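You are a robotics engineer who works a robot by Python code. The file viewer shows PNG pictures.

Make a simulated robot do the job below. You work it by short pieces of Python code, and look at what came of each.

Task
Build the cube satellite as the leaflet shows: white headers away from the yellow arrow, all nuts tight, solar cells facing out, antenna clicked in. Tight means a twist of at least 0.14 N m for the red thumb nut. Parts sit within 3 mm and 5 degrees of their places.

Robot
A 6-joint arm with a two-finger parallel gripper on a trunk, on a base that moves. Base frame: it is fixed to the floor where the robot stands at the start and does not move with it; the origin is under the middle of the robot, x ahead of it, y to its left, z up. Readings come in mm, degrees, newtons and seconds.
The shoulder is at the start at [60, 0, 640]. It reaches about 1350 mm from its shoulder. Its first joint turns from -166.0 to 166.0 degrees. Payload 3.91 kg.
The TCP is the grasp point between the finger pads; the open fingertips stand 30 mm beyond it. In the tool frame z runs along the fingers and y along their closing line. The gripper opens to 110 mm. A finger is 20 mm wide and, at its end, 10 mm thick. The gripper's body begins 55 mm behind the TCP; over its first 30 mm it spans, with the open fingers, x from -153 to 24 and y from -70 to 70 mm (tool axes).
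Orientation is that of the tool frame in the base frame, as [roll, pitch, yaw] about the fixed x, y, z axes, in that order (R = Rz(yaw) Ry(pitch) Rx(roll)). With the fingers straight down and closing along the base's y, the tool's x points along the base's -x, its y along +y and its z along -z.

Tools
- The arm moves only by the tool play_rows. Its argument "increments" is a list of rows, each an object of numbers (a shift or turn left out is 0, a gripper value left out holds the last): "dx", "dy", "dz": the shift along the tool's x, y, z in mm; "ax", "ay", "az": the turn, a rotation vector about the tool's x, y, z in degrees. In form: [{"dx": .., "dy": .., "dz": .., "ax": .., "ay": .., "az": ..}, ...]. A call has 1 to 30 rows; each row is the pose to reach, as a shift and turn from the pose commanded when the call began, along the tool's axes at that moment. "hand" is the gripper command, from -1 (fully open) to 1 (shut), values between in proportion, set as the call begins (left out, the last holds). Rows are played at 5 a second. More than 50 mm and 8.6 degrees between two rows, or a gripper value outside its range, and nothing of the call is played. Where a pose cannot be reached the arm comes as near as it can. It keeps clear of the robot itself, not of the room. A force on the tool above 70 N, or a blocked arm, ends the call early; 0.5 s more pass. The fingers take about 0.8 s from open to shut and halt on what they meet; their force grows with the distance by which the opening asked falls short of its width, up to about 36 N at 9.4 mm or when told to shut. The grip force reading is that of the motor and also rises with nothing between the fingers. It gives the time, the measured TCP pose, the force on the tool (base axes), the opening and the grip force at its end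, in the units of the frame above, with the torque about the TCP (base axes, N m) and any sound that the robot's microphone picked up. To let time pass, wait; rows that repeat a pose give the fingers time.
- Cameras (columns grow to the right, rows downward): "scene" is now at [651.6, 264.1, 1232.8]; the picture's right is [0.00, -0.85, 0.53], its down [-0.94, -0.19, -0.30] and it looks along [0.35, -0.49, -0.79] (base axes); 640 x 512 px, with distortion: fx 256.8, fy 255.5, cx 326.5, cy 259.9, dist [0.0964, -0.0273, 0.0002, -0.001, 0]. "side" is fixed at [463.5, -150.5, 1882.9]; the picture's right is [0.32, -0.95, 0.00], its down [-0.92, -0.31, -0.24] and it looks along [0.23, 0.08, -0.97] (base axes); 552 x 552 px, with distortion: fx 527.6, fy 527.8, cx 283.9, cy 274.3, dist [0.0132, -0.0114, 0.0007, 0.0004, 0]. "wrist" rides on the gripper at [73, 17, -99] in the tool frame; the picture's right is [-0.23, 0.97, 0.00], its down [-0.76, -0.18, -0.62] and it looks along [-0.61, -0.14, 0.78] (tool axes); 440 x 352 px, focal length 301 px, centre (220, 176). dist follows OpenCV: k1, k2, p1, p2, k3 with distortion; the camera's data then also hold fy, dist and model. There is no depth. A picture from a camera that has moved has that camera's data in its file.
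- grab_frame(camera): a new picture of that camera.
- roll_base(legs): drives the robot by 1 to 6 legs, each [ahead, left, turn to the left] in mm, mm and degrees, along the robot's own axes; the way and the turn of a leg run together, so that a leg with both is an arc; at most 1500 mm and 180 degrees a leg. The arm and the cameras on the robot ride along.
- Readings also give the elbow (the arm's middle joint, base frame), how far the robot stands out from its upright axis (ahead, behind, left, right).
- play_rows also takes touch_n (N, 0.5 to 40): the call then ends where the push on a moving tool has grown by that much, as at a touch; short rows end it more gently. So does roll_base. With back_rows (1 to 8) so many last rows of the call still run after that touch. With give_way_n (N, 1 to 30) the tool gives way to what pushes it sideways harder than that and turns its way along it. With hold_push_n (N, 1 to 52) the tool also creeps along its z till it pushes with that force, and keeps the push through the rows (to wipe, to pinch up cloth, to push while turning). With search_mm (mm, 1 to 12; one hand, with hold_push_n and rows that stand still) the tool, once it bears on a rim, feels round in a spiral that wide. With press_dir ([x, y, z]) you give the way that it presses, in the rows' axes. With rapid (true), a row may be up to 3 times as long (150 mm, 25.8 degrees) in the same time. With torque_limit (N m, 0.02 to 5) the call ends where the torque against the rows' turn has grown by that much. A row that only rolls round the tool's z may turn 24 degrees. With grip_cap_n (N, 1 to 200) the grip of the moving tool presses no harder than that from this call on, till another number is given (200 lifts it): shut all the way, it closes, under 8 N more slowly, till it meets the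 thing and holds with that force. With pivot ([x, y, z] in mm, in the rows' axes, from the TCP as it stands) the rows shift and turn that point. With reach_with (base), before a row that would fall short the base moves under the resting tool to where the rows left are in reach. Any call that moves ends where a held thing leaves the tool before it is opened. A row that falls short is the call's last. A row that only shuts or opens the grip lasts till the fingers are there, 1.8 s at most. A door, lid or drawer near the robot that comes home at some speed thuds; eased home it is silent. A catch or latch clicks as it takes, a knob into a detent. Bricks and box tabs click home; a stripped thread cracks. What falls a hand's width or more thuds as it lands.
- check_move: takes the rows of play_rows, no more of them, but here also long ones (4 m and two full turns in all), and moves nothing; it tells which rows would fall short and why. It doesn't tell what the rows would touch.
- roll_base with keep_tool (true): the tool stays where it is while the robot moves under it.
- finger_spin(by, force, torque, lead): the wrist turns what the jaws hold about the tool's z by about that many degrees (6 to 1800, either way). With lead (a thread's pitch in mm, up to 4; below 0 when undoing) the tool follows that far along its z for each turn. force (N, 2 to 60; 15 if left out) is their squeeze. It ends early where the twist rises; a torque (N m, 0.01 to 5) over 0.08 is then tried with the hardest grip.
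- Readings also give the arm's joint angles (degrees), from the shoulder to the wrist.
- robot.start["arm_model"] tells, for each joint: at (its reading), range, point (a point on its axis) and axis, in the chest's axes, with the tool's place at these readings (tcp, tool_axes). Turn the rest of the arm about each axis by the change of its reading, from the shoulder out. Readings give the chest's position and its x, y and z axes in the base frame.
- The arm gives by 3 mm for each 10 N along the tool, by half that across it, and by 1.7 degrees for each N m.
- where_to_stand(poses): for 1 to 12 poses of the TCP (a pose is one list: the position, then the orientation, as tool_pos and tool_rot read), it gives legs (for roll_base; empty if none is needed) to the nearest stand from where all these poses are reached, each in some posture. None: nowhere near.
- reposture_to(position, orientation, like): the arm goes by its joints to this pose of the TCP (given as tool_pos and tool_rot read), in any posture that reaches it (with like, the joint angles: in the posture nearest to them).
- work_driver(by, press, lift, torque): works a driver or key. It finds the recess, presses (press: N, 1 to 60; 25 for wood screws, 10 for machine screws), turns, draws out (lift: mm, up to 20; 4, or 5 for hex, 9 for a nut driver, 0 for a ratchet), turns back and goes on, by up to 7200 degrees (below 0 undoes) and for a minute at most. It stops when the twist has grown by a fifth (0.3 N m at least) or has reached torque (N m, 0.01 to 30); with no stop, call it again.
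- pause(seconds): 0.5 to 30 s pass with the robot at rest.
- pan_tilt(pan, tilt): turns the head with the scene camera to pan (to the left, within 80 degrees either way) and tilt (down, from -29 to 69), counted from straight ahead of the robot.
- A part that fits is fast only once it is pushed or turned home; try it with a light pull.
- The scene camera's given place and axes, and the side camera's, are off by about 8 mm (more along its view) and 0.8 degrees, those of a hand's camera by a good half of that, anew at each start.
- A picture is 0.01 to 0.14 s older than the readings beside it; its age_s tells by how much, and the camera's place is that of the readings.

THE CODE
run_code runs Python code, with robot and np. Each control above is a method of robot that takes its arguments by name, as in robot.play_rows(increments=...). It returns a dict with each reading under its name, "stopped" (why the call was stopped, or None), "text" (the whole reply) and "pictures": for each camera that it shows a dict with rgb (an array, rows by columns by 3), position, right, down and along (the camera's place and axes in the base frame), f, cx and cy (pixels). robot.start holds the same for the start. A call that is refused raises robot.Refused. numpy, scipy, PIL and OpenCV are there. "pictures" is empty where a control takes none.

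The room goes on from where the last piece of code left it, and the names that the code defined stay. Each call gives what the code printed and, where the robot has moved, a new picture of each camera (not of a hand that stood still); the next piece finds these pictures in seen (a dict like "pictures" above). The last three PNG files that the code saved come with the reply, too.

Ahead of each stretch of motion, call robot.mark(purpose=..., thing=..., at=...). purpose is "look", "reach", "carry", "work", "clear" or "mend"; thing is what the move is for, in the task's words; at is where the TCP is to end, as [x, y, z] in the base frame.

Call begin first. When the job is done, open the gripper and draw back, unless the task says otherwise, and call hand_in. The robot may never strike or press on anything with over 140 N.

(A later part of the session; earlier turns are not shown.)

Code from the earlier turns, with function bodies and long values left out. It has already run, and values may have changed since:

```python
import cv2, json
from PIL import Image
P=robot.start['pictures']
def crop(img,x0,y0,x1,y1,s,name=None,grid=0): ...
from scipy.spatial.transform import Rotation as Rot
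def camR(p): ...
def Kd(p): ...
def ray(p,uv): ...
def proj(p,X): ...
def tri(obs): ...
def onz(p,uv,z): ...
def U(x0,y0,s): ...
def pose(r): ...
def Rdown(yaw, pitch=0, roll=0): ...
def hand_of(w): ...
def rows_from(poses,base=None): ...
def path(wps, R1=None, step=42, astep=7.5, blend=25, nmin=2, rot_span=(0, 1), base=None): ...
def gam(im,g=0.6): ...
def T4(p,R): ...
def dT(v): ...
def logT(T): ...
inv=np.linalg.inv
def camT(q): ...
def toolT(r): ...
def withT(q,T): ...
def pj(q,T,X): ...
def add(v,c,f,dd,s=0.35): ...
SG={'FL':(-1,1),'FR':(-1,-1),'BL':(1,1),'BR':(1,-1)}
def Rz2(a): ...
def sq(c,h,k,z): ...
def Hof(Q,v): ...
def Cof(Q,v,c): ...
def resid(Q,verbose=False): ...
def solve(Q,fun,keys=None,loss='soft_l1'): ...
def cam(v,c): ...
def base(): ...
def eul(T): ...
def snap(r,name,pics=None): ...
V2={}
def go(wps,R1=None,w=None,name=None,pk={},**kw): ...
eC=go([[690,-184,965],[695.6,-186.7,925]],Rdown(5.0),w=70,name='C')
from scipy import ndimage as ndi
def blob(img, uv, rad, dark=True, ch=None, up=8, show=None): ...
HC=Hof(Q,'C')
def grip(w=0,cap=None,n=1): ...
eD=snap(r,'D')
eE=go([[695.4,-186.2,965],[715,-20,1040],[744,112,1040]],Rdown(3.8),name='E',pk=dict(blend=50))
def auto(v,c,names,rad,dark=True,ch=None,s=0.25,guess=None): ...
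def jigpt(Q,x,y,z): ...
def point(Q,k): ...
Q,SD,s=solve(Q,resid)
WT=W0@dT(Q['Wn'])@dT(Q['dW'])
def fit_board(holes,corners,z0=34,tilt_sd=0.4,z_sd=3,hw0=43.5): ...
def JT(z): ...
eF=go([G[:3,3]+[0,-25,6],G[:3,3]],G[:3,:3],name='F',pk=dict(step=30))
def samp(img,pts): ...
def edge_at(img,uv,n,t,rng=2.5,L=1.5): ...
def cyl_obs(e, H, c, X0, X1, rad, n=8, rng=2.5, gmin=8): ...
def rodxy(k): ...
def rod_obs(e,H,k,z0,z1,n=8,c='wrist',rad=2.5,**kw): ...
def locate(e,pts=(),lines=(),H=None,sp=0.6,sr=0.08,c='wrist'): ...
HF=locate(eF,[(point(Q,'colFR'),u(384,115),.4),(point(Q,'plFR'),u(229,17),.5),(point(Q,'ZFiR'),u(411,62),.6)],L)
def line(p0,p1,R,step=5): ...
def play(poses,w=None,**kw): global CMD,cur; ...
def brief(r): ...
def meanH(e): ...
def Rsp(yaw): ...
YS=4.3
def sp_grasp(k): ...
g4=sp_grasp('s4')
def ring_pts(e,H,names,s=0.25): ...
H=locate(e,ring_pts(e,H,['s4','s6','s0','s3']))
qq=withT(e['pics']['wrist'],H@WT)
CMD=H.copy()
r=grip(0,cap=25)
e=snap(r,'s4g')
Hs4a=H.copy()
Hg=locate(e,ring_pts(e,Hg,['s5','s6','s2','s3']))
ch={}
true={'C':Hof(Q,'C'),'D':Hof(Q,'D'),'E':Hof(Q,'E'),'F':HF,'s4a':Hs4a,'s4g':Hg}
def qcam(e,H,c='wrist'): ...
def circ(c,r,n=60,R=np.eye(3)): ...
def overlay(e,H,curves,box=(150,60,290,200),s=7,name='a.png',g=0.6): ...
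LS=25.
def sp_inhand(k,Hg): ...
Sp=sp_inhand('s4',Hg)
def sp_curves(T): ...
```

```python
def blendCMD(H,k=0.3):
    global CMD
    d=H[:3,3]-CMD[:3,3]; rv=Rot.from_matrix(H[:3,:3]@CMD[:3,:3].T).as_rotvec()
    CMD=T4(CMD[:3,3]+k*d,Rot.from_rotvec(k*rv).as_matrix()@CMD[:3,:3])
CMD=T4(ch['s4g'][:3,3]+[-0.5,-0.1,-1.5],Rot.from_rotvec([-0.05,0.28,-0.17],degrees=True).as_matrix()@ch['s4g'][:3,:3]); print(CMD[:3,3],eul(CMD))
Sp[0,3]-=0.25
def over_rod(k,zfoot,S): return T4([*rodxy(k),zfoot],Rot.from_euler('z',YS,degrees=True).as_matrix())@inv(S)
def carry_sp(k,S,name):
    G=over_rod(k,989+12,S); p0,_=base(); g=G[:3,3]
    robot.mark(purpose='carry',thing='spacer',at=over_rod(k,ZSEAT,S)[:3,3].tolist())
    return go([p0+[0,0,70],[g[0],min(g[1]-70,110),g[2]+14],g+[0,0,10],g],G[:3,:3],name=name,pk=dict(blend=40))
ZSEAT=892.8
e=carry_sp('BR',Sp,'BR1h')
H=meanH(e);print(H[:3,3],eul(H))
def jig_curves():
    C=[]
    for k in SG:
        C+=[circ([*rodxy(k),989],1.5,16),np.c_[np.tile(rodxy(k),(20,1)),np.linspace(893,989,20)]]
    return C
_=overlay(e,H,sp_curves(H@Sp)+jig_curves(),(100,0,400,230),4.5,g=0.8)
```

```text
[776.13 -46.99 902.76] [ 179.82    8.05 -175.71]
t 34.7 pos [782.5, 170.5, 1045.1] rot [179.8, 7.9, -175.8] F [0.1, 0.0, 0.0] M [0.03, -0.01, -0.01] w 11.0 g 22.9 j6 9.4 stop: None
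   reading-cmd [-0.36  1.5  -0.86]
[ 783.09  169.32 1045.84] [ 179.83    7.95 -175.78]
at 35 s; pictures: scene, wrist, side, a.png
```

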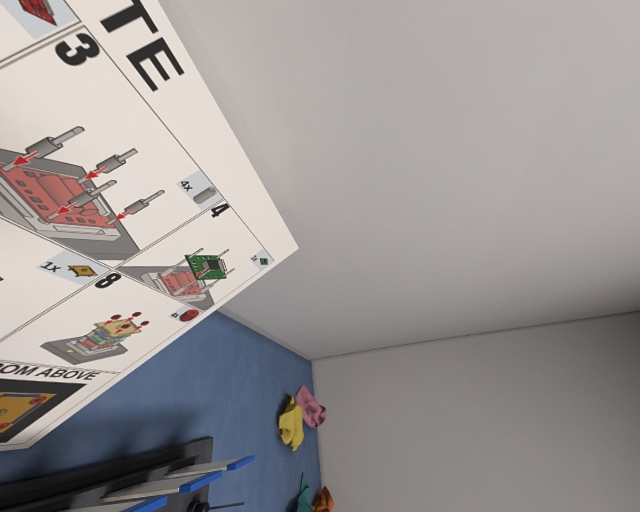

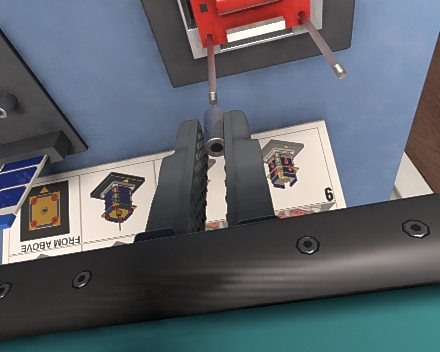

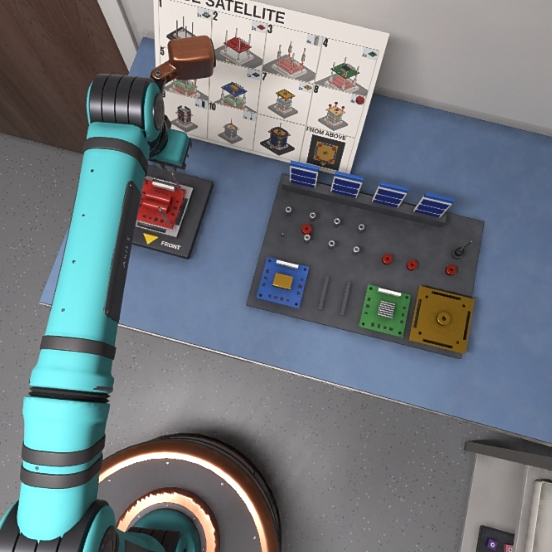

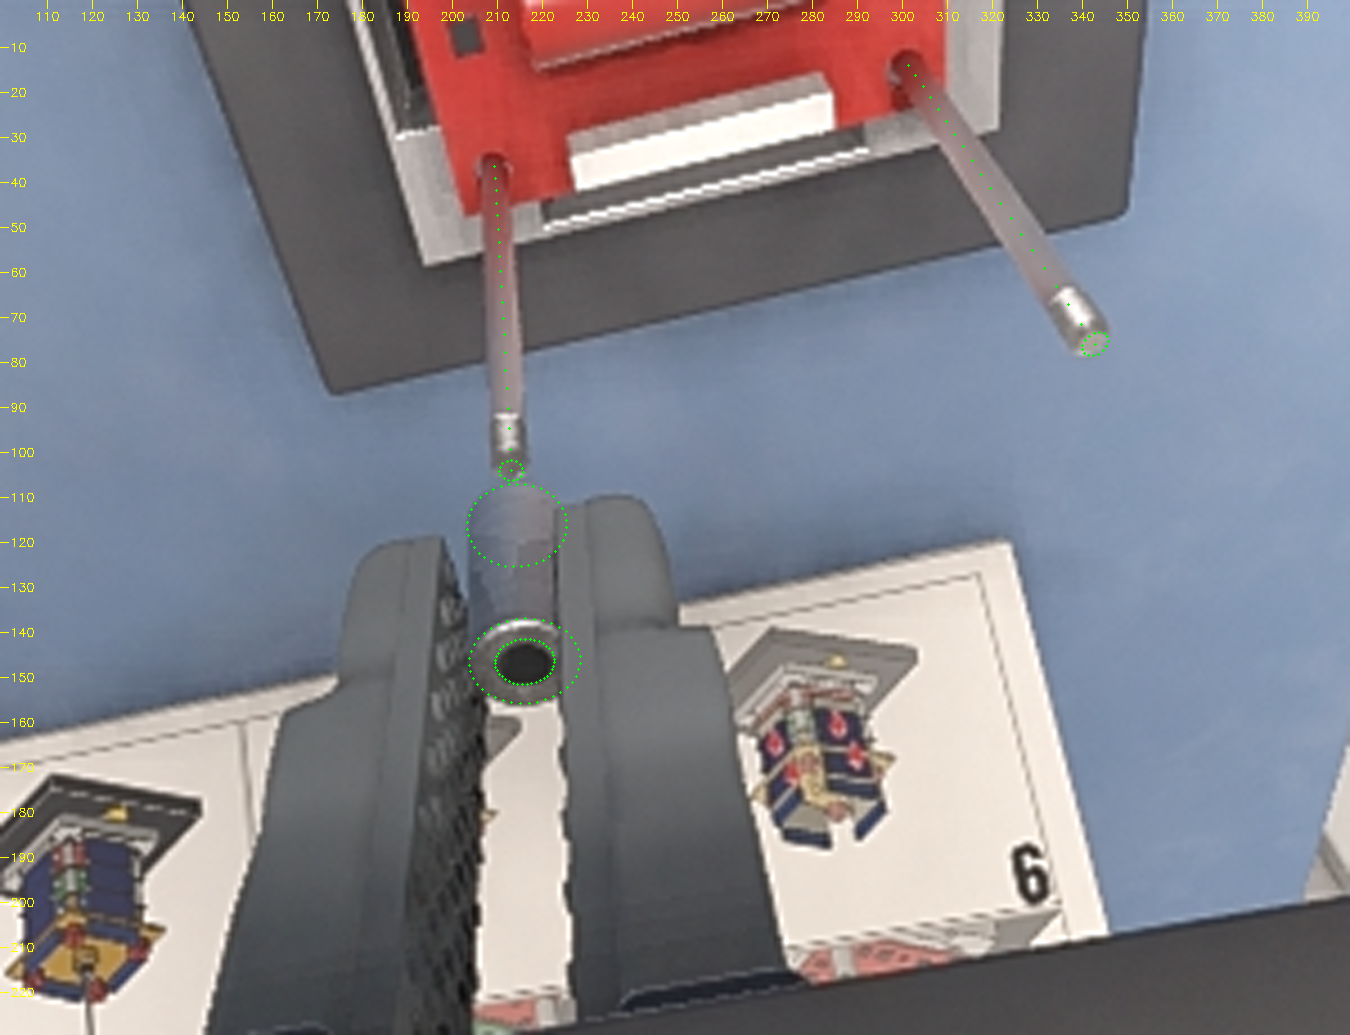

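```python
def handmask(w,extra=()):
    # picture mask of the fingers and the gripper's body (True = hidden)
    m=np.zeros((352,440),np.uint8); q=P['wrist']
    for sg in(1,-1):
        for z0,z1,t in((30.5,10,11.5),(13,-55,20)):
            pts=np.array([[x,sg*(w/2+y),z] for x in(-11.5,11.5) for y in(-0.3,t) for z in(z0,z1)])
            cv2.fillConvexPoly(m,cv2.convexHull(pj(q,WT,pts).astype(np.int32)),1)
    cv2.fillConvexPoly(m,np.array([[0,262],[440,190],[440,352],[0,352]]),1)
    for pts in extra: cv2.fillConvexPoly(m,cv2.convexHull(pj(q,WT,pts).astype(np.int32)),1)
    return ndi.binary_dilation(m,iterations=4)
def vis(m,uv): return 4<uv[0]<435 and 4<uv[1]<347 and not m[int(uv[1]),int(uv[0])]
def seg_obs(e,H,A,B,m,n=10,rng=2.2,gmin=15,s=0.5):
    q=e['pics']['wrist'];T=H@WT;out=[]
    for f in np.linspace(0.06,0.94,n):
        X=A+(B-A)*f
        if ((X-T[:3,3])@T[:3,2])<20: continue
        uv=pj(q,T,X)
        if not vis(m,uv): continue
        t=pj(q,T,X+(B-A)*0.01)-uv;t/=np.linalg.norm(t);nn=np.array([-t[1],t[0]])
        o=edge_at(q['rgb'],uv,nn,t,rng)
        if o is not None and o[1]>gmin: out.append(dict(X=X,uv=uv+nn*o[0],n=nn,off=o[0],s=s))
    return out
def rods_obs(e,H,m,zlo,ks=SG):
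    q=e['pics']['wrist'];T=H@WT;L=[]
    for k in ks:
        zs_=[z for z in np.arange(zlo+8,979,6.) if vis(m,pj(q,T,np.r_[rodxy(k),z]))]
        o=[]
        for z in zs_: o+=cyl_obs(e,H,'wrist',np.r_[rodxy(k),z],np.r_[rodxy(k),z+1],2.5,1,gmin=6)
        o=[a for a in o if abs(a['wr']-1)<0.15]
        if o: print(' rod',k,len(o),np.round([a['off'] for a in o],1))
        L+=o
        X=np.r_[rodxy(k),989]; uv=pj(q,T,X)
        if vis(m,uv):
            a=X-T[:3,3];a[2]=0;a/=np.linalg.norm(a); Xe=X+1.5*a; ue=pj(q,T,Xe); nn=pj(q,T,Xe+a)-ue; nn/=np.linalg.norm(nn)
            o=edge_at(q['rgb'],ue,nn,np.array([-nn[1],nn[0]]),2.2,0.7)
            if o is not None and o[1]>8: print(' tip',k,np.round(o,1)); L.append(dict(X=Xe,uv=ue+nn*o[0],n=nn,s=0.5))
    return L
def plate_obs(e,H,m,z=None,h=54.):
    z=Q['zpl'][0] if z is None else z; L=[]
    for a,b in(('FL','FR'),('FR','BR'),('BR','BL'),('BL','FL')):
        o=seg_obs(e,H,sq(Q['jig'],h,a,z),sq(Q['jig'],h,b,z),m,12,gmin=25,s=0.8)
        if o: print(' edge',a,b,np.round([x['off'] for x in o],1))
        L+=o
    return L
def sp_refine(e,S):
    top=(S@[0,0,LS,1])[:3]; g=pj(P['wrist'],WT,top); b_=blob(e['pics']['wrist']['rgb'],g,9,True,[.33]*3)
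    print(' bore',None if b_ is None else (b_[0]-g,b_[1],round(b_[2],2)))
    if b_ is None or not(0.97<b_[2]<1.05) or not(11<b_[1].max()<15): return S
    v=np.r_[(b_[0]+.5-[220,176])/P['wrist']['f'],1]; v=WT[:3,:3]@v; ax=S[:3,2]
    X=WT[:3,3]+v*((top-WT[:3,3])@ax)/(v@ax); S=S.copy(); S[:3,3]+=X-top; print(' in-hand shift',X-top); return S
def sp_align(e,S,k,zlo):
    S=sp_refine(e,S); H=meanH(e)
    m=handmask(e['r']['width'],[np.vstack(sp_curves(S))])
    for it in range(2): H=locate(e,(),rods_obs(e,H,m,zlo)+(plate_obs(e,H,m) if zlo<900 else []))
    foot=(H@S)[:3,3]; print('foot - rod tip',foot-np.r_[rodxy(k),989])
    return S,H
Sp,H=sp_align(e,Sp,'BR',893)
```

```text
bore (array([0.09, 0.51]), array([ 9.03, 12.89]), np.float64(1.01))
 in-hand shift [-0.32 -0.04  0.05]
 rod BL 11 [0.  0.2 0.3 0.3 0.3 0.2 0.2 0.3 0.2 0.3 0.5]
 tip BL [-0.6 21.8]
 rod BR 12 [0.7 0.1 0.2 0.3 0.2 0.  0.1 0.2 0.  0.1 0.5 0.5]
 edge FR BR [-0.2 -0.2 -0.1 -0.  -0.1]
 edge BR BL [-0.5 -0.3 -0.4 -0.3 -2.  -0.4 -0.3 -0.4 -0.4 -0.4]
 edge BL FL [-0.8 -0.7]
locate: corr [-0.07  0.17 -0.53 -0.   -0.03 -0.01] sd [0.19 0.14 0.35 0.07 0.07 0.08] maxres 2.1
  H [ 783.06  169.48 1046.38] [ 179.83    7.98 -175.77] H-cmd [0.21 0.48 0.41]
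 rod BL 12 [ 0.2 -0.2  0.1  0.2  0.   0.1  0.  -0.1  0.  -0.1  0.   0.2]
 tip BL [ 0. 22.]
 rod BR 13 [ 0.5  0.1 -0.2 -0.  -0.   0.  -0.2 -0.1 -0.1 -0.2 -0.1  0.3  0.2]
 edge FR BR [-0.3 -0.3 -0.2 -0.1 -0.2]
 edge BR BL [-0.1  0.  -0.1 -0.  -1.7 -0.1  0.  -0.  -0.  -0.1]
 edge BL FL [-0.4 -0.2]
locate: corr [-0.07  0.15 -0.56 -0.01 -0.02 -0.01] sd [0.19 0.14 0.35 0.07 0.07 0.08] maxres 2.1
  H [ 783.06  169.47 1046.41] [ 179.83    7.97 -175.77] H-cmd [0.2  0.47 0.45]
foot - rod tip [ 0.52  0.47 12.45]
at 35 s; pictures: none, as the robot has not moved
```

```python
def lower(G0,zend,H,zfirst,touch=6,k=0.7,slow=10,zs=5):
    # G0: hand pose in line with the seat; rows from the hover straight down to zend
    global CMD
    blendCMD(H,0.3); err=(H[:3,3]-CMD[:3,3])*np.r_[k,k,0]
    xy=G0[:2,3]-err[:2]; R=G0[:3,:3]; z0=CMD[2,3]
    ps=[(np.r_[xy,z0-4],R)]+line(np.r_[xy,z0-4],np.r_[xy,zfirst],R,3.5)
    if zfirst-zend>slow: ps+=line(np.r_[xy,zfirst],np.r_[xy,zend+slow],R,zs)
    ps+=line(ps[-1][0],np.r_[xy,zend],R,3.5)
    assert len(ps)<=30,len(ps)
    return play(ps,touch_n=touch)
G=over_rod('BR',ZSEAT,Sp); print(G[:3,3])
r=lower(G,G[2,3]-2.5,H,G[2,3]+(989-ZSEAT)-4,touch=6,slow=7)
e=snap(r,'BR1s'); H=meanH(e); print((H@Sp)[:3,3]-np.r_[rodxy('BR'),ZSEAT])
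```

```text
[782.53 169.01 937.76]
t 36.5 pos [782.0, 170.4, 1034.6] rot [179.8, 7.9, -175.8] F [0.9, -0.7, -0.4] M [0.01, -0.02, -0.03] w 11.0 g 22.6 j6 9.5 stop: stopped in row 6: the force on the tool changed by as much as was asked; the commanded pose now lies on the row's line, as far along as the tool got
   CMD on line [ 782.43  168.78 1034.6 ]
[-0.73  0.78 96.72]
at 36 s; pictures: scene, wrist, side
```

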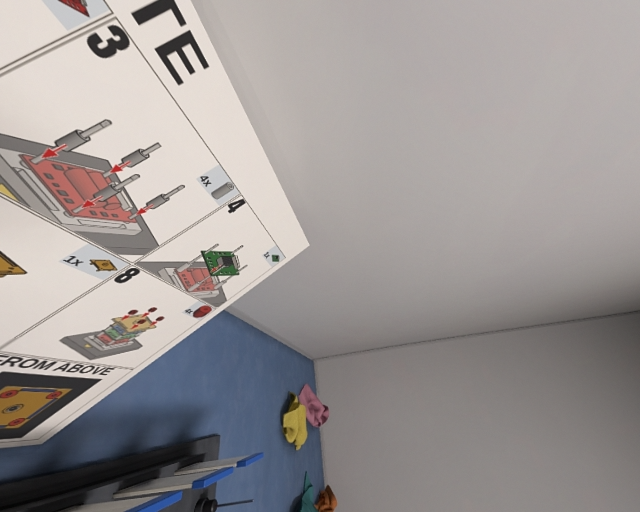

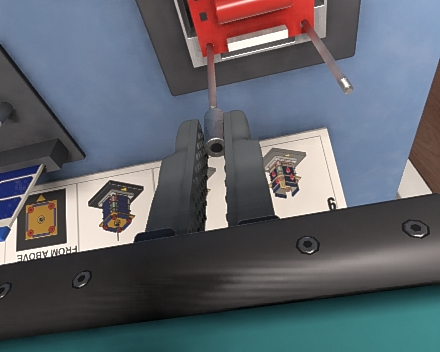

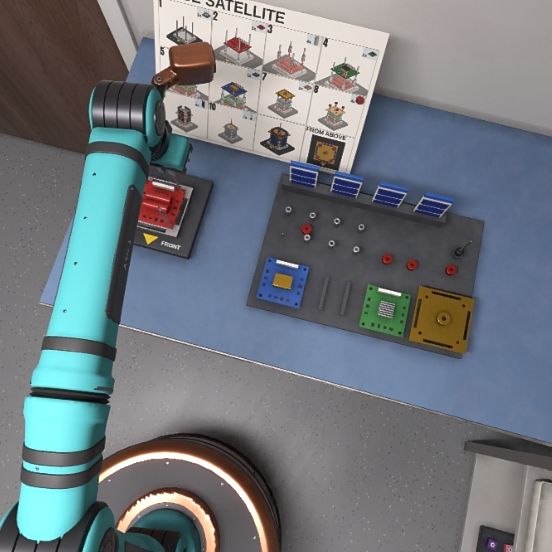

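```python
Sp2,H=sp_align(e,Sp,'BR',893)
_=overlay(e,H,sp_curves(H@Sp2)+jig_curves(),(180,70,250,165),12,g=0.8)
crop(e['pics']['wrist']['rgb'],180,70,250,165,12,'b.png')
```

```text
bore (array([-0.05,  0.17]), array([ 9.4 , 12.69]), np.float64(1.01))
 in-hand shift [-0.1  -0.05  0.01]
 rod BL 10 [0.4 0.5 0.7 0.6 0.6 0.6 0.6 0.6 0.8 0.8]
 tip BL [ 1.  15.2]
 rod BR 11 [ 0.2  0.   0.3  0.2  0.2  0.1  0.1 -0.   0.1  0.4  0.7]
 edge FR BR [0.  0.1 0.2 0.2 0.2]
 edge BR BL [0.7 0.7 0.8 0.9]
 edge BL FL [-0.2 -0.4]
locate: corr [ 0.38  0.22  0.31  0.02  0.01 -0.01] sd [0.18 0.13 0.34 0.07 0.07 0.08] maxres 1.3
  H [ 781.46  169.97 1034.13] [ 179.84    7.97 -175.76] H-cmd [-0.97  1.19 -0.47]
 rod BL 11 [ 0.2 -0.1 -0.1  0.1  0.  -0.  -0.1 -0.1 -0.1  0.1  0. ]
 tip BL [ 0.3 15.3]
 rod BR 12 [-0.3  0.2 -0.1  0.2 -0.  -0.1 -0.1 -0.2 -0.1  0.3  0.5 -0.2]
 edge FR BR [-0.2 -0.2 -0.1 -0.1 -0.1]
 edge BR BL [ 0.1  0.1 -1.6 -1.5 -1.6 -1.6  0.2 -1.5  0.1  0.2]
 edge BL FL [-0.1 -0.3  0. ]
locate: corr [ 0.36  0.2  -0.    0.01 -0.03 -0.03] sd [0.19 0.13 0.36 0.06 0.08 0.08] maxres 1.7
  H [ 781.44  169.95 1034.44] [ 179.83    8.01 -175.75] H-cmd [-0.99  1.17 -0.16]
foot - rod tip [-0.97  0.91  0.48]
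at 36 s; pictures: a.png, b.png
```

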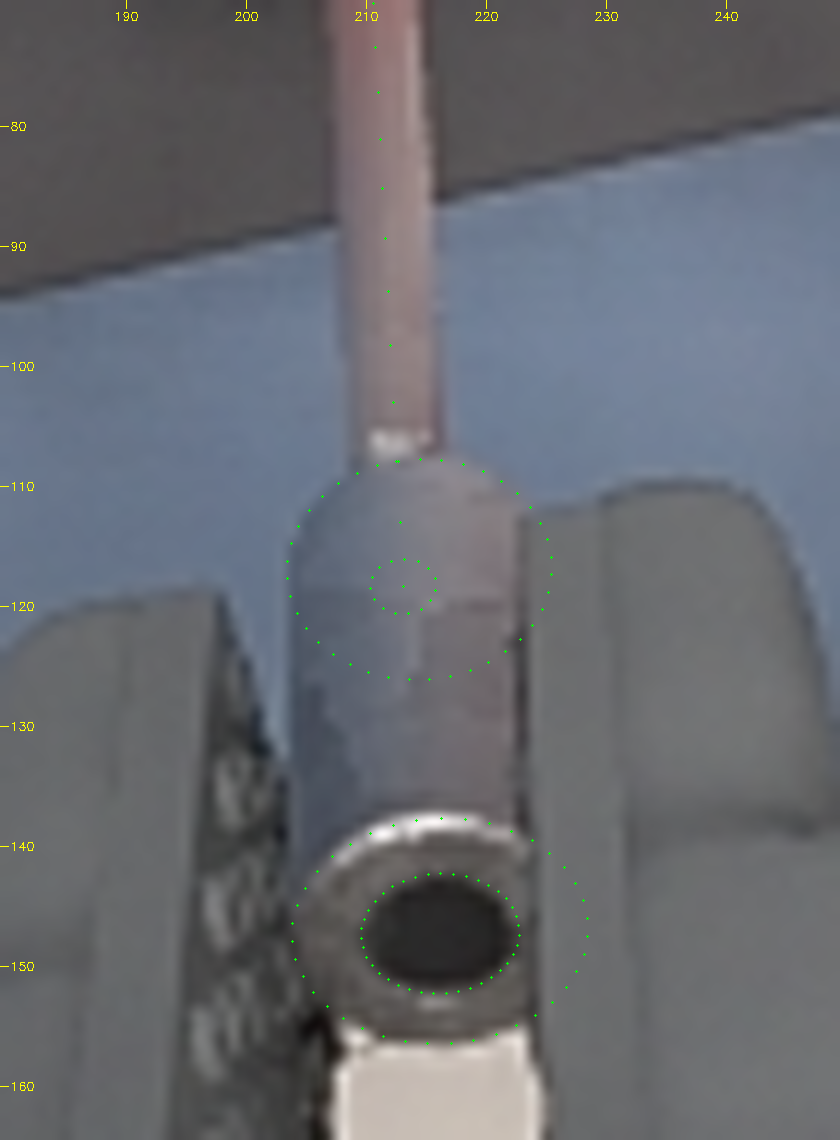

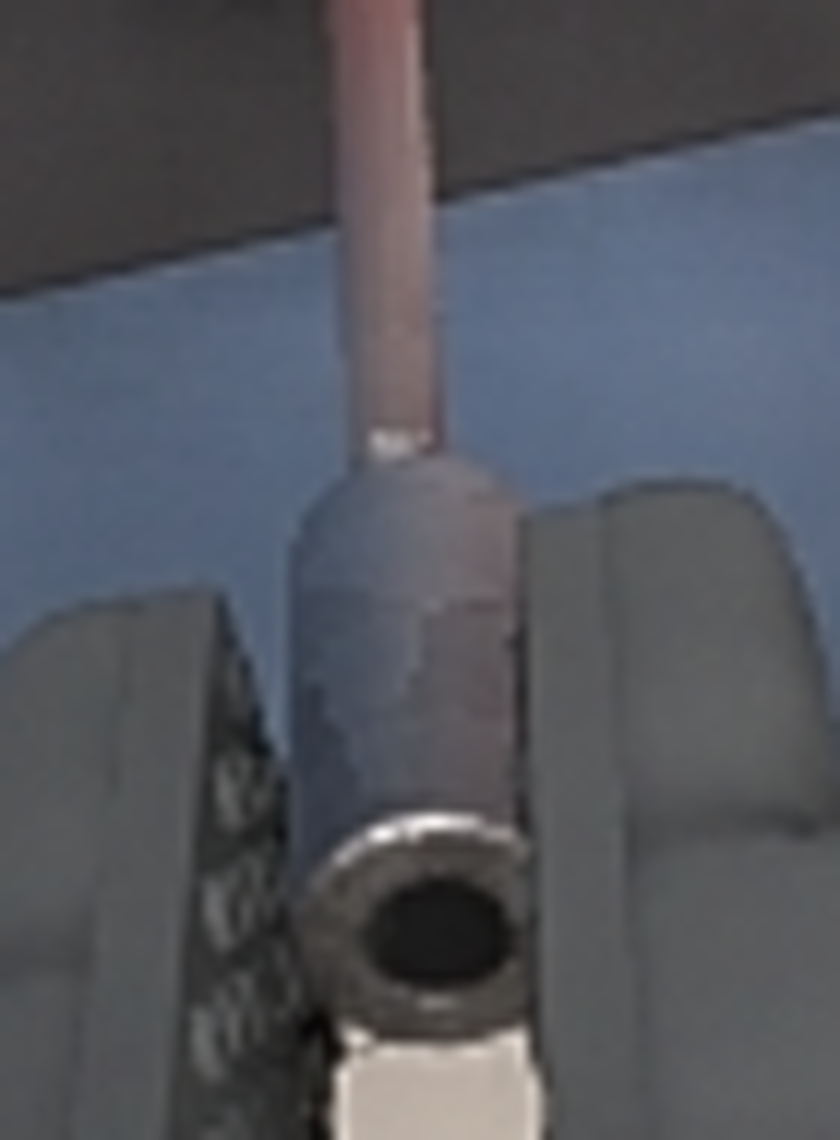

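```python
Sp=Sp2
def lower2(G0,zend,H,touch=6,k=1.0,slow=7,zs=5,lift=0.0):
    global CMD
    d=(G0[:3,3]-H[:3,3])*k; xy=CMD[:2,3]+d[:2]; R=G0[:3,:3]; z0=CMD[2,3]
    ps=[(np.r_[xy,z0+lift],R)]+line(np.r_[xy,z0+lift],np.r_[xy,z0-5],R,2.6)
    if z0-5-zend>slow: ps+=line(ps[-1][0],np.r_[xy,zend+slow],R,zs)
    ps+=line(ps[-1][0],np.r_[xy,zend],R,3.5)
    assert len(ps)<=30,len(ps)
    return play(ps,touch_n=touch)
G=over_rod('BR',ZSEAT,Sp); print(G[:3,3])
r=lower2(G,G[2,3]-2.5,H,lift=0.3)
e=snap(r,'BR1s'); H=meanH(e); print((H@Sp)[:3,3]-np.r_[rodxy('BR'),ZSEAT])
```

```text
[782.42 169.05 937.76]
t 40.6 pos [782.7, 169.7, 972.9] rot [179.8, 8.0, -175.8] F [1.5, -0.5, -0.4] M [-0.02, -0.05, 0.0] w 11.0 g 23.0 j6 9.6 stop: stopped in row 18: the force on the tool changed by as much as was asked; the commanded pose now lies on the row's line, as far along as the tool got
   CMD on line [783.41 167.88 972.9 ]
[ 0.3  -0.12 35.64]
at 41 s; pictures: scene, wrist, side
```

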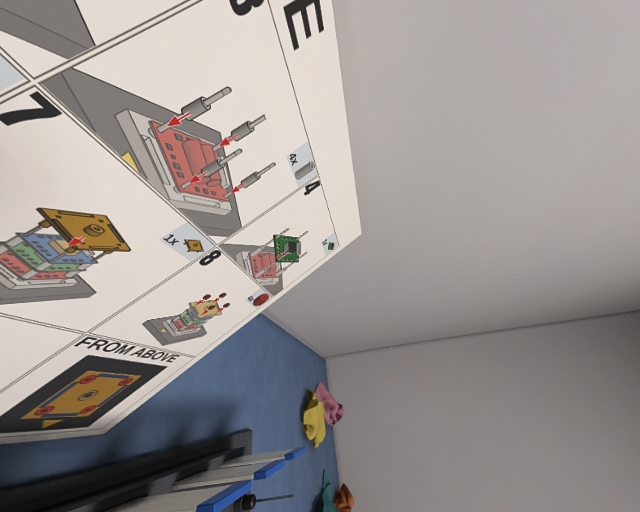

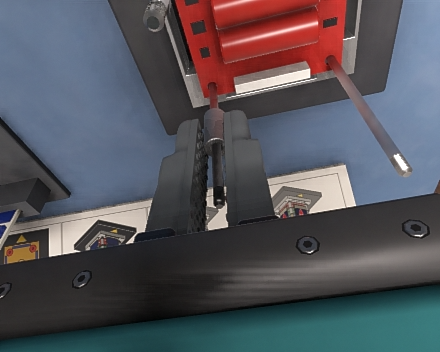

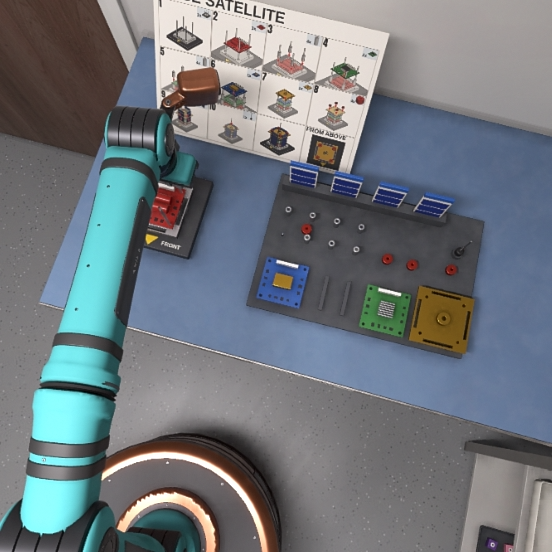

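```python
xy=np.array([783.0,168.3]); R=G[:3,:3]; z0=CMD[2,3]
ps=line(CMD[:3,3],np.r_[xy,G[2,3]+5],R,5)+line(np.r_[xy,G[2,3]+5],np.r_[xy,G[2,3]-3.5],R,3)
r=play(ps,touch_n=12)
e=snap(r,'BR1s'); H=meanH(e); print((H@Sp)[:3,3]-np.r_[rodxy('BR'),ZSEAT])
crop(e['pics']['wrist']['rgb'],130,40,330,240,5,'a.png')
```

```text
t 42.9 pos [782.3, 169.6, 938.8] rot [179.8, 8.2, -175.9] F [3.1, -0.9, 8.7] M [-0.03, -0.13, 0.0] w 11.0 g 23.0 j6 9.7 stop: None
   reading-cmd [-0.7   1.3   4.54]
[-0.33 -0.09  1.17]
at 43 s; pictures: scene, wrist, side, a.png
```

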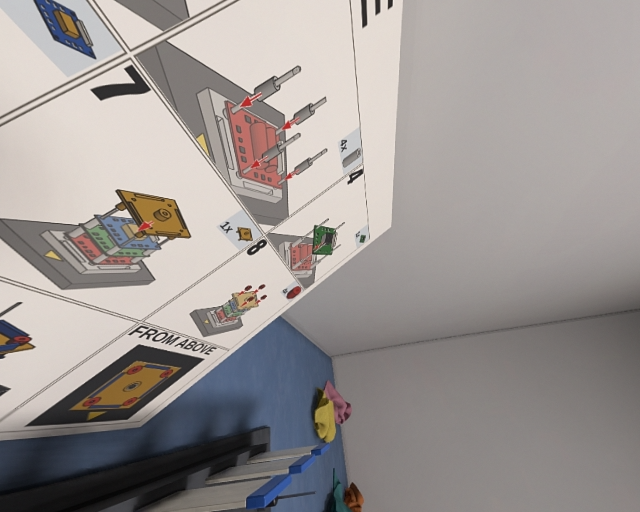

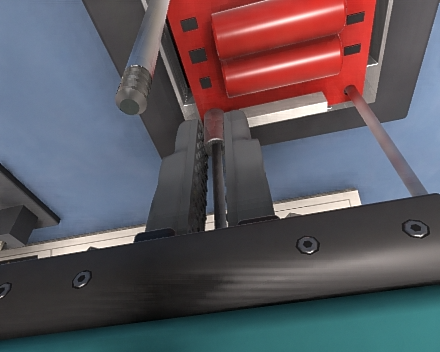

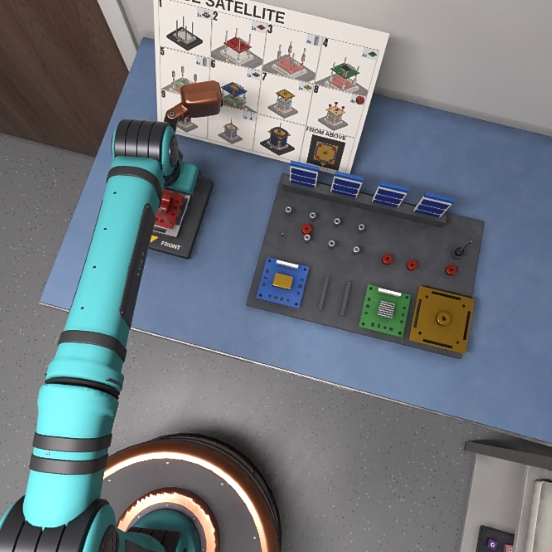

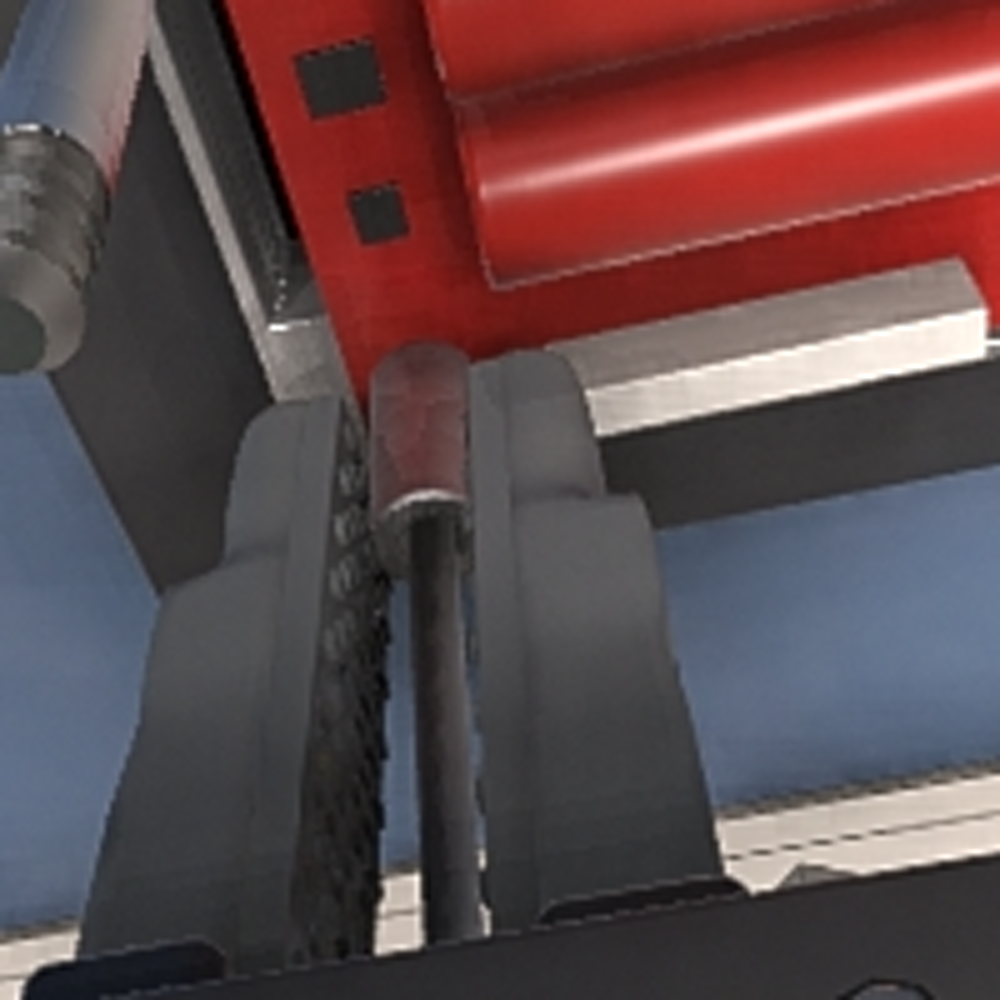

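```python
ZSEAT=893.5
def leave_to(target,R1,w,via_z=1032,relieve=3.0,thing='spacer',nextthing='spacer',approach=45):
    p0,R0=base(); t=np.array(target,float)
    robot.mark(purpose='clear',thing=thing,at=[float(p0[0]),float(p0[1]),via_z])
    b=(p0+[0,0,relieve],R0)
    ps=[b]+path([np.r_[p0[:2],via_z+12],[t[0]*0.7+p0[0]*0.3,min(p0[1]-90,t[1]+70),via_z-10],t+[0,0,approach],t],R1,base=b,blend=25,rot_span=(0.35,0.85))
    # split where the hand leaves the rods, so that each stretch carries its own mark
    return ps
def fetch_sp(k,prev_z=1032):
    g=sp_grasp(k); ps=leave_to(g,Rsp(YS),26,prev_z)
    robot.mark(purpose='reach',thing='spacer',at=g.tolist())
    r=play(ps,w=26)
    if r['stopped']: return None
    r=grip(0,cap=25); e=snap(r,k+'g'); LEFT.remove(k)
    Hg=meanH(e); Hg=locate(e,ring_pts(e,Hg,[j for j in LEFT if vis(handmask(11),pj(P['wrist'],Hg@WT,point(Q,j)))]))
    blendCMD(Hg,0.3)
    return e,Hg,sp_inhand(k,Hg)
LEFT=['s0','s1','s2','s3','s5','s6','s7']
CMD[:3,3]+=[-0.2,0.4,1.0]
e,Hg,Sp=fetch_sp('s0'); print(Sp[:3,3])
_=overlay(e,Hg,sp_curves(Hg@Sp))
```

```text
t 45.9 pos [823.8, -44.1, 900.2] rot [179.8, 8.2, -175.9] F [-0.3, -0.5, -0.1] M [-0.02, -0.01, 0.02] w 25.8 g 0.0 j6 -8.3 stop: None
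   reading-cmd [-1.2   0.24 -2.8 ]
t 46.9 pos [823.4, -44.2, 900.4] rot [180.0, 8.0, -175.8] F [0.2, 0.3, 0.1] M [-0.05, 0.02, 0.0] w 11.3 g 22.9 j6 -8.2 stop: None
    ['mean force: [-0.03, -0.14, 0.09]']
   reading-cmd [-1.6   0.14 -2.6 ]
s1 [119.21 168.16] (array([ 0.16, -7.21]), array([34.4 , 46.09]), np.float64(0.03))
s2 [ 32.36 186.74] (array([ 0.69, -6.27]), array([ 4.61, 15.39]), np.float64(0.55))
s5 [61.76 84.83] (array([-0.55, -1.25]), array([23.52, 33.28]), np.float64(1.0))
locate: corr [-0.46  0.01 -0.1   0.   -0.   -0.01] sd [0.17 0.32 0.51 0.08 0.08 0.08] maxres 0.1
  H [823.64 -43.83 901.98] [ 179.96    7.97 -175.78] H-cmd [-1.37  0.52 -1.02]
pad contact in tool [-1.46 -0.63 24.37]
[ 1.35 -0.01 44.43]
at 47 s; pictures: scene, wrist, side, a.png
```

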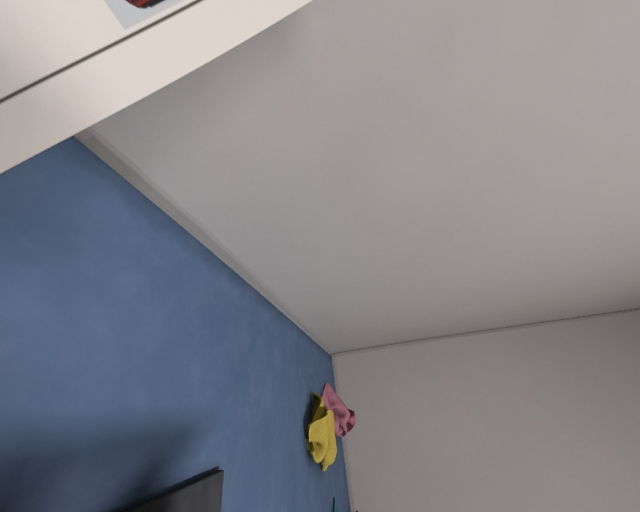

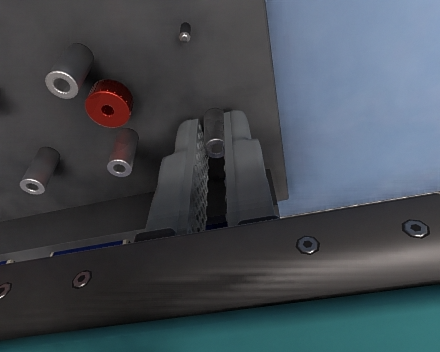

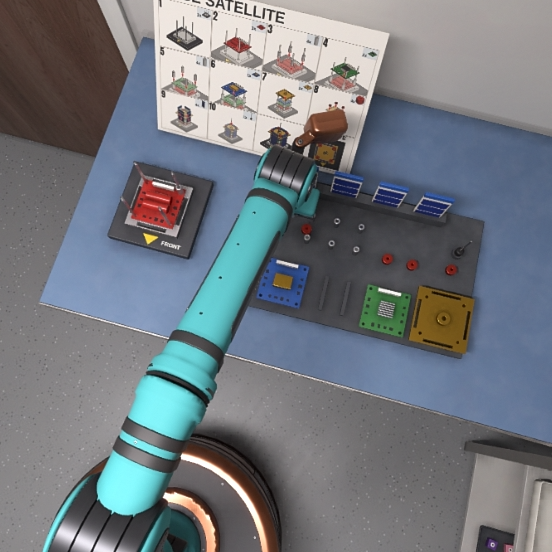

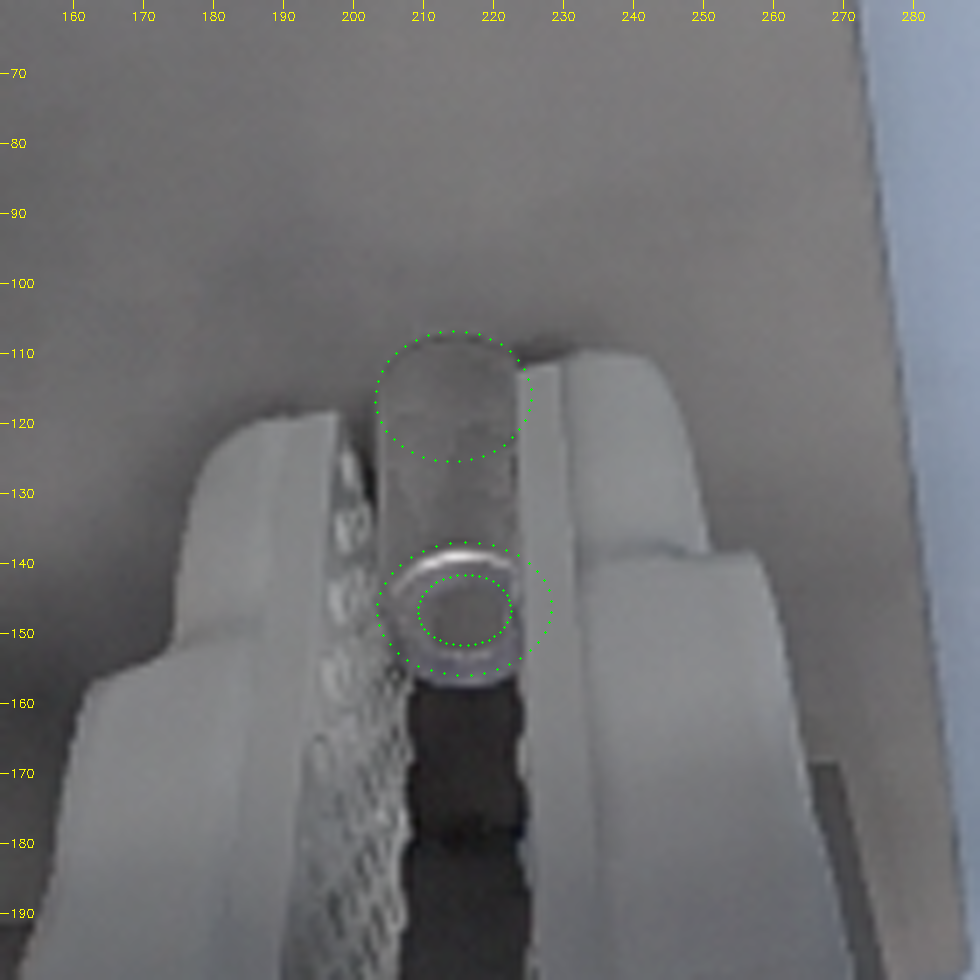

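```python
def carry_sp(k,S,name,gap=4.5):
    G=over_rod(k,989.4+gap,S); p0,_=base(); g=G[:3,3]
    robot.mark(purpose='carry',thing='spacer',at=over_rod(k,ZSEAT,S)[:3,3].tolist())
    return go([p0+[0,0,75],[g[0],min(g[1]-70,105),g[2]+22],g+[0,0,18],g],G[:3,:3],name=name,pk=dict(blend=40))
Sp[0,3]-=0.6
e=carry_sp('BL',Sp,'BL1h')
Sp,H=sp_align(e,Sp,'BL',919)
_=overlay(e,H,sp_curves(H@Sp)+jig_curves(),(50,0,350,200),4.5,g=0.8)
```

```text
t 50.2 pos [778.9, 243.0, 1035.6] rot [180.0, 8.0, -175.8] F [0.1, 0.9, -0.2] M [-0.02, 0.04, 0.01] w 11.3 g 22.9 j6 15.2 stop: None
   reading-cmd [ 0.66  2.09 -2.4 ]
 bore (array([-0.2 ,  0.24]), array([ 9.11, 12.85]), np.float64(1.01))
 in-hand shift [-0.12 -0.13  0.02]
 rod BL 8 [-0.3  0.   0.   0.1  0.4  0.2  0.3 -0. ]
 rod BR 8 [-0.5 -0.6 -0.5 -0.5 -0.3 -0.7 -0.6 -0.6]
 tip BR [ 0.2 31.6]
locate: corr [ 0.51  0.19 -0.35  0.02  0.02  0.01] sd [0.22 0.16 0.4  0.08 0.08 0.08] maxres 1.1
  H [ 778.22  242.41 1037.08] [-179.99    7.99 -175.8 ] H-cmd [-0.01  1.5  -0.92]
 rod BL 7 [ 0.1 -0.1 -0.   0.1  0.4  0.2  0.3]
 rod BR 7 [-0.  -0.2 -0.  -0.  -0.2 -0.  -0.1]
 tip BR [-0.2 31.5]
locate: corr [ 0.59  0.25 -0.46  0.01  0.02  0.02] sd [0.23 0.17 0.41 0.08 0.08 0.08] maxres 0.8
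  H [ 778.13  242.46 1037.19] [-180.      7.99 -175.8 ] H-cmd [-0.1   1.56 -0.82]
foot - rod tip [0.04 1.41 4.09]
at 50 s; pictures: scene, wrist, side, a.png
```

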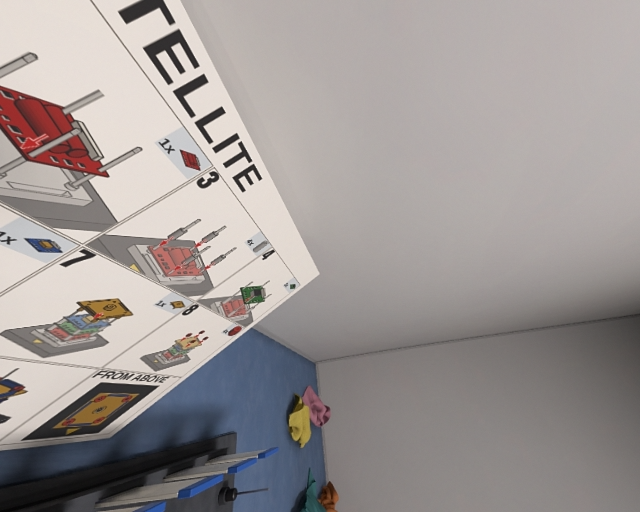

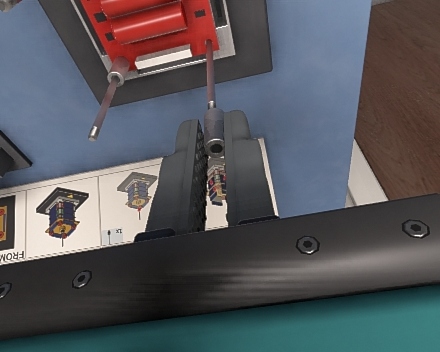

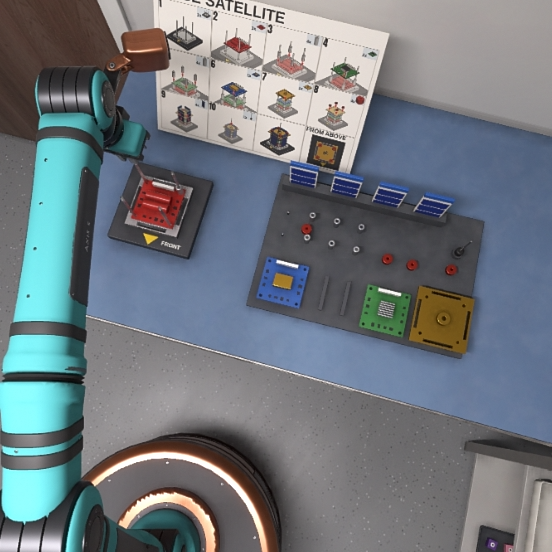

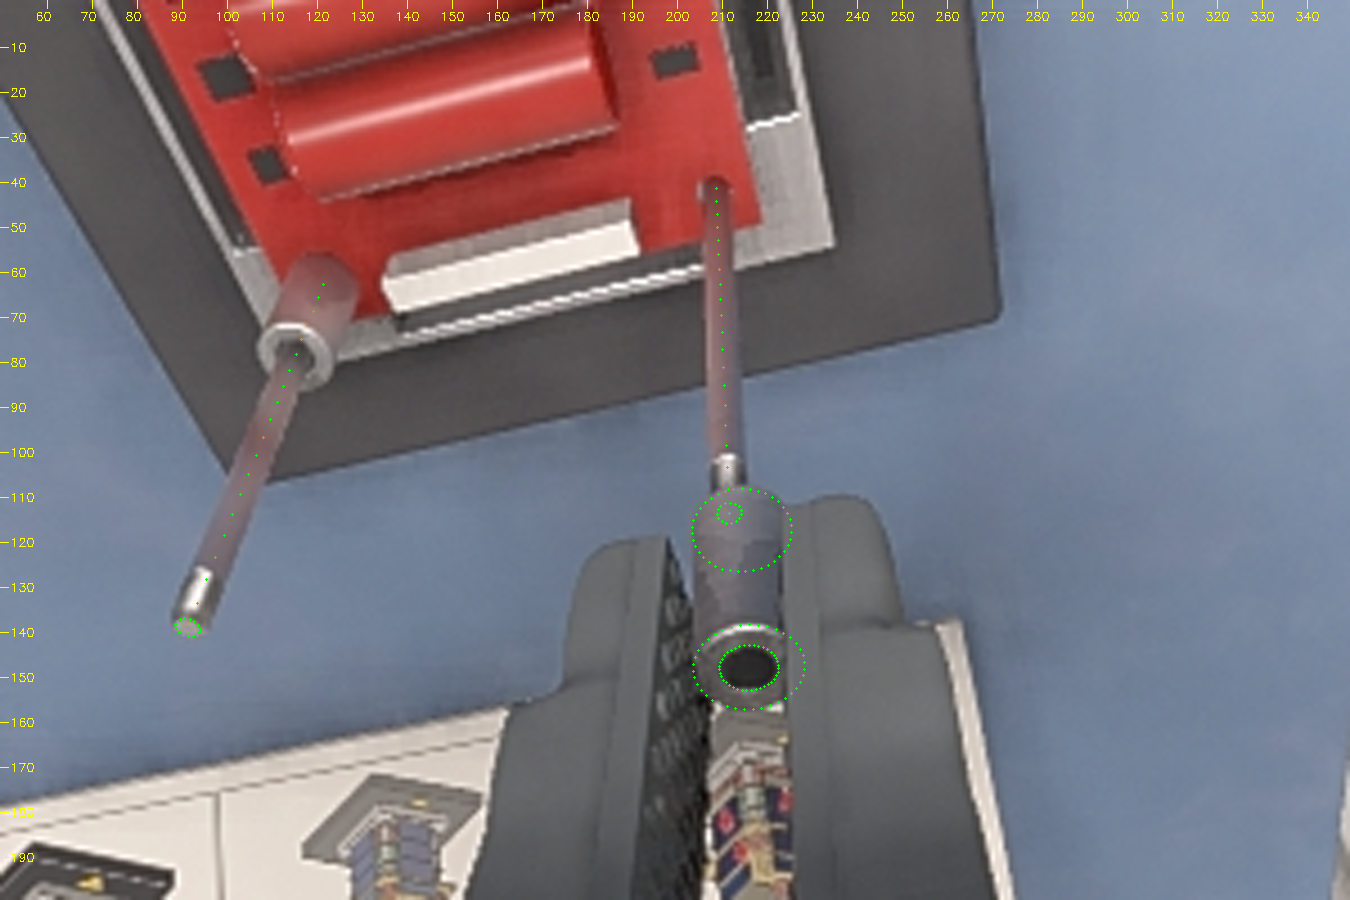

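```python
def thread(G0,H,depth_first,touch=10,k=0.9,over=2.5,zs=5,k2=0.55):
    # G0: hand pose at the seat. Correct the measured offset, enter slowly, then run down to the seat.
    global CMD
    err=H[:3,3]-CMD[:3,3]; R=G0[:3,:3]; z0=CMD[2,3]
    xy=G0[:2,3]-k*err[:2]; xy2=G0[:2,3]-k2*err[:2]; zend=G0[2,3]-0.5*err[2]-over
    ps=[(np.r_[xy,z0-0.5],R)]+line(np.r_[xy,z0-0.5],np.r_[xy,z0-depth_first],R,3.2)
    if z0-depth_first-zend>7: ps+=line(ps[-1][0],np.r_[xy2,zend+6],R,zs)
    ps+=line(ps[-1][0],np.r_[xy2,zend],R,3.1)
    assert len(ps)<=30,len(ps)
    r=play(ps,touch_n=touch)
    CMD[:3,3]+=0.4*err
    return r
def place_sp(k,S,H,name):
    G=over_rod(k,ZSEAT,S); r=thread(G,H,10)
    e=snap(r,name); H=meanH(e); d=(H@S)[:3,3]-np.r_[rodxy(k),ZSEAT]; print('foot - seat',d); return e,H,d
e,H,d=place_sp('BL',Sp,H,'BL1s')
```

```text
t 55.3 pos [778.8, 241.8, 938.1] rot [180.0, 8.2, -175.8] F [3.1, 3.7, 7.0] M [0.05, -0.05, 0.02] w 11.3 g 22.3 j6 15.4 stop: None
   reading-cmd [0.64 1.63 2.59]
foot - seat [0.66 0.34 0.76]
at 55 s; pictures: scene, wrist, side
```

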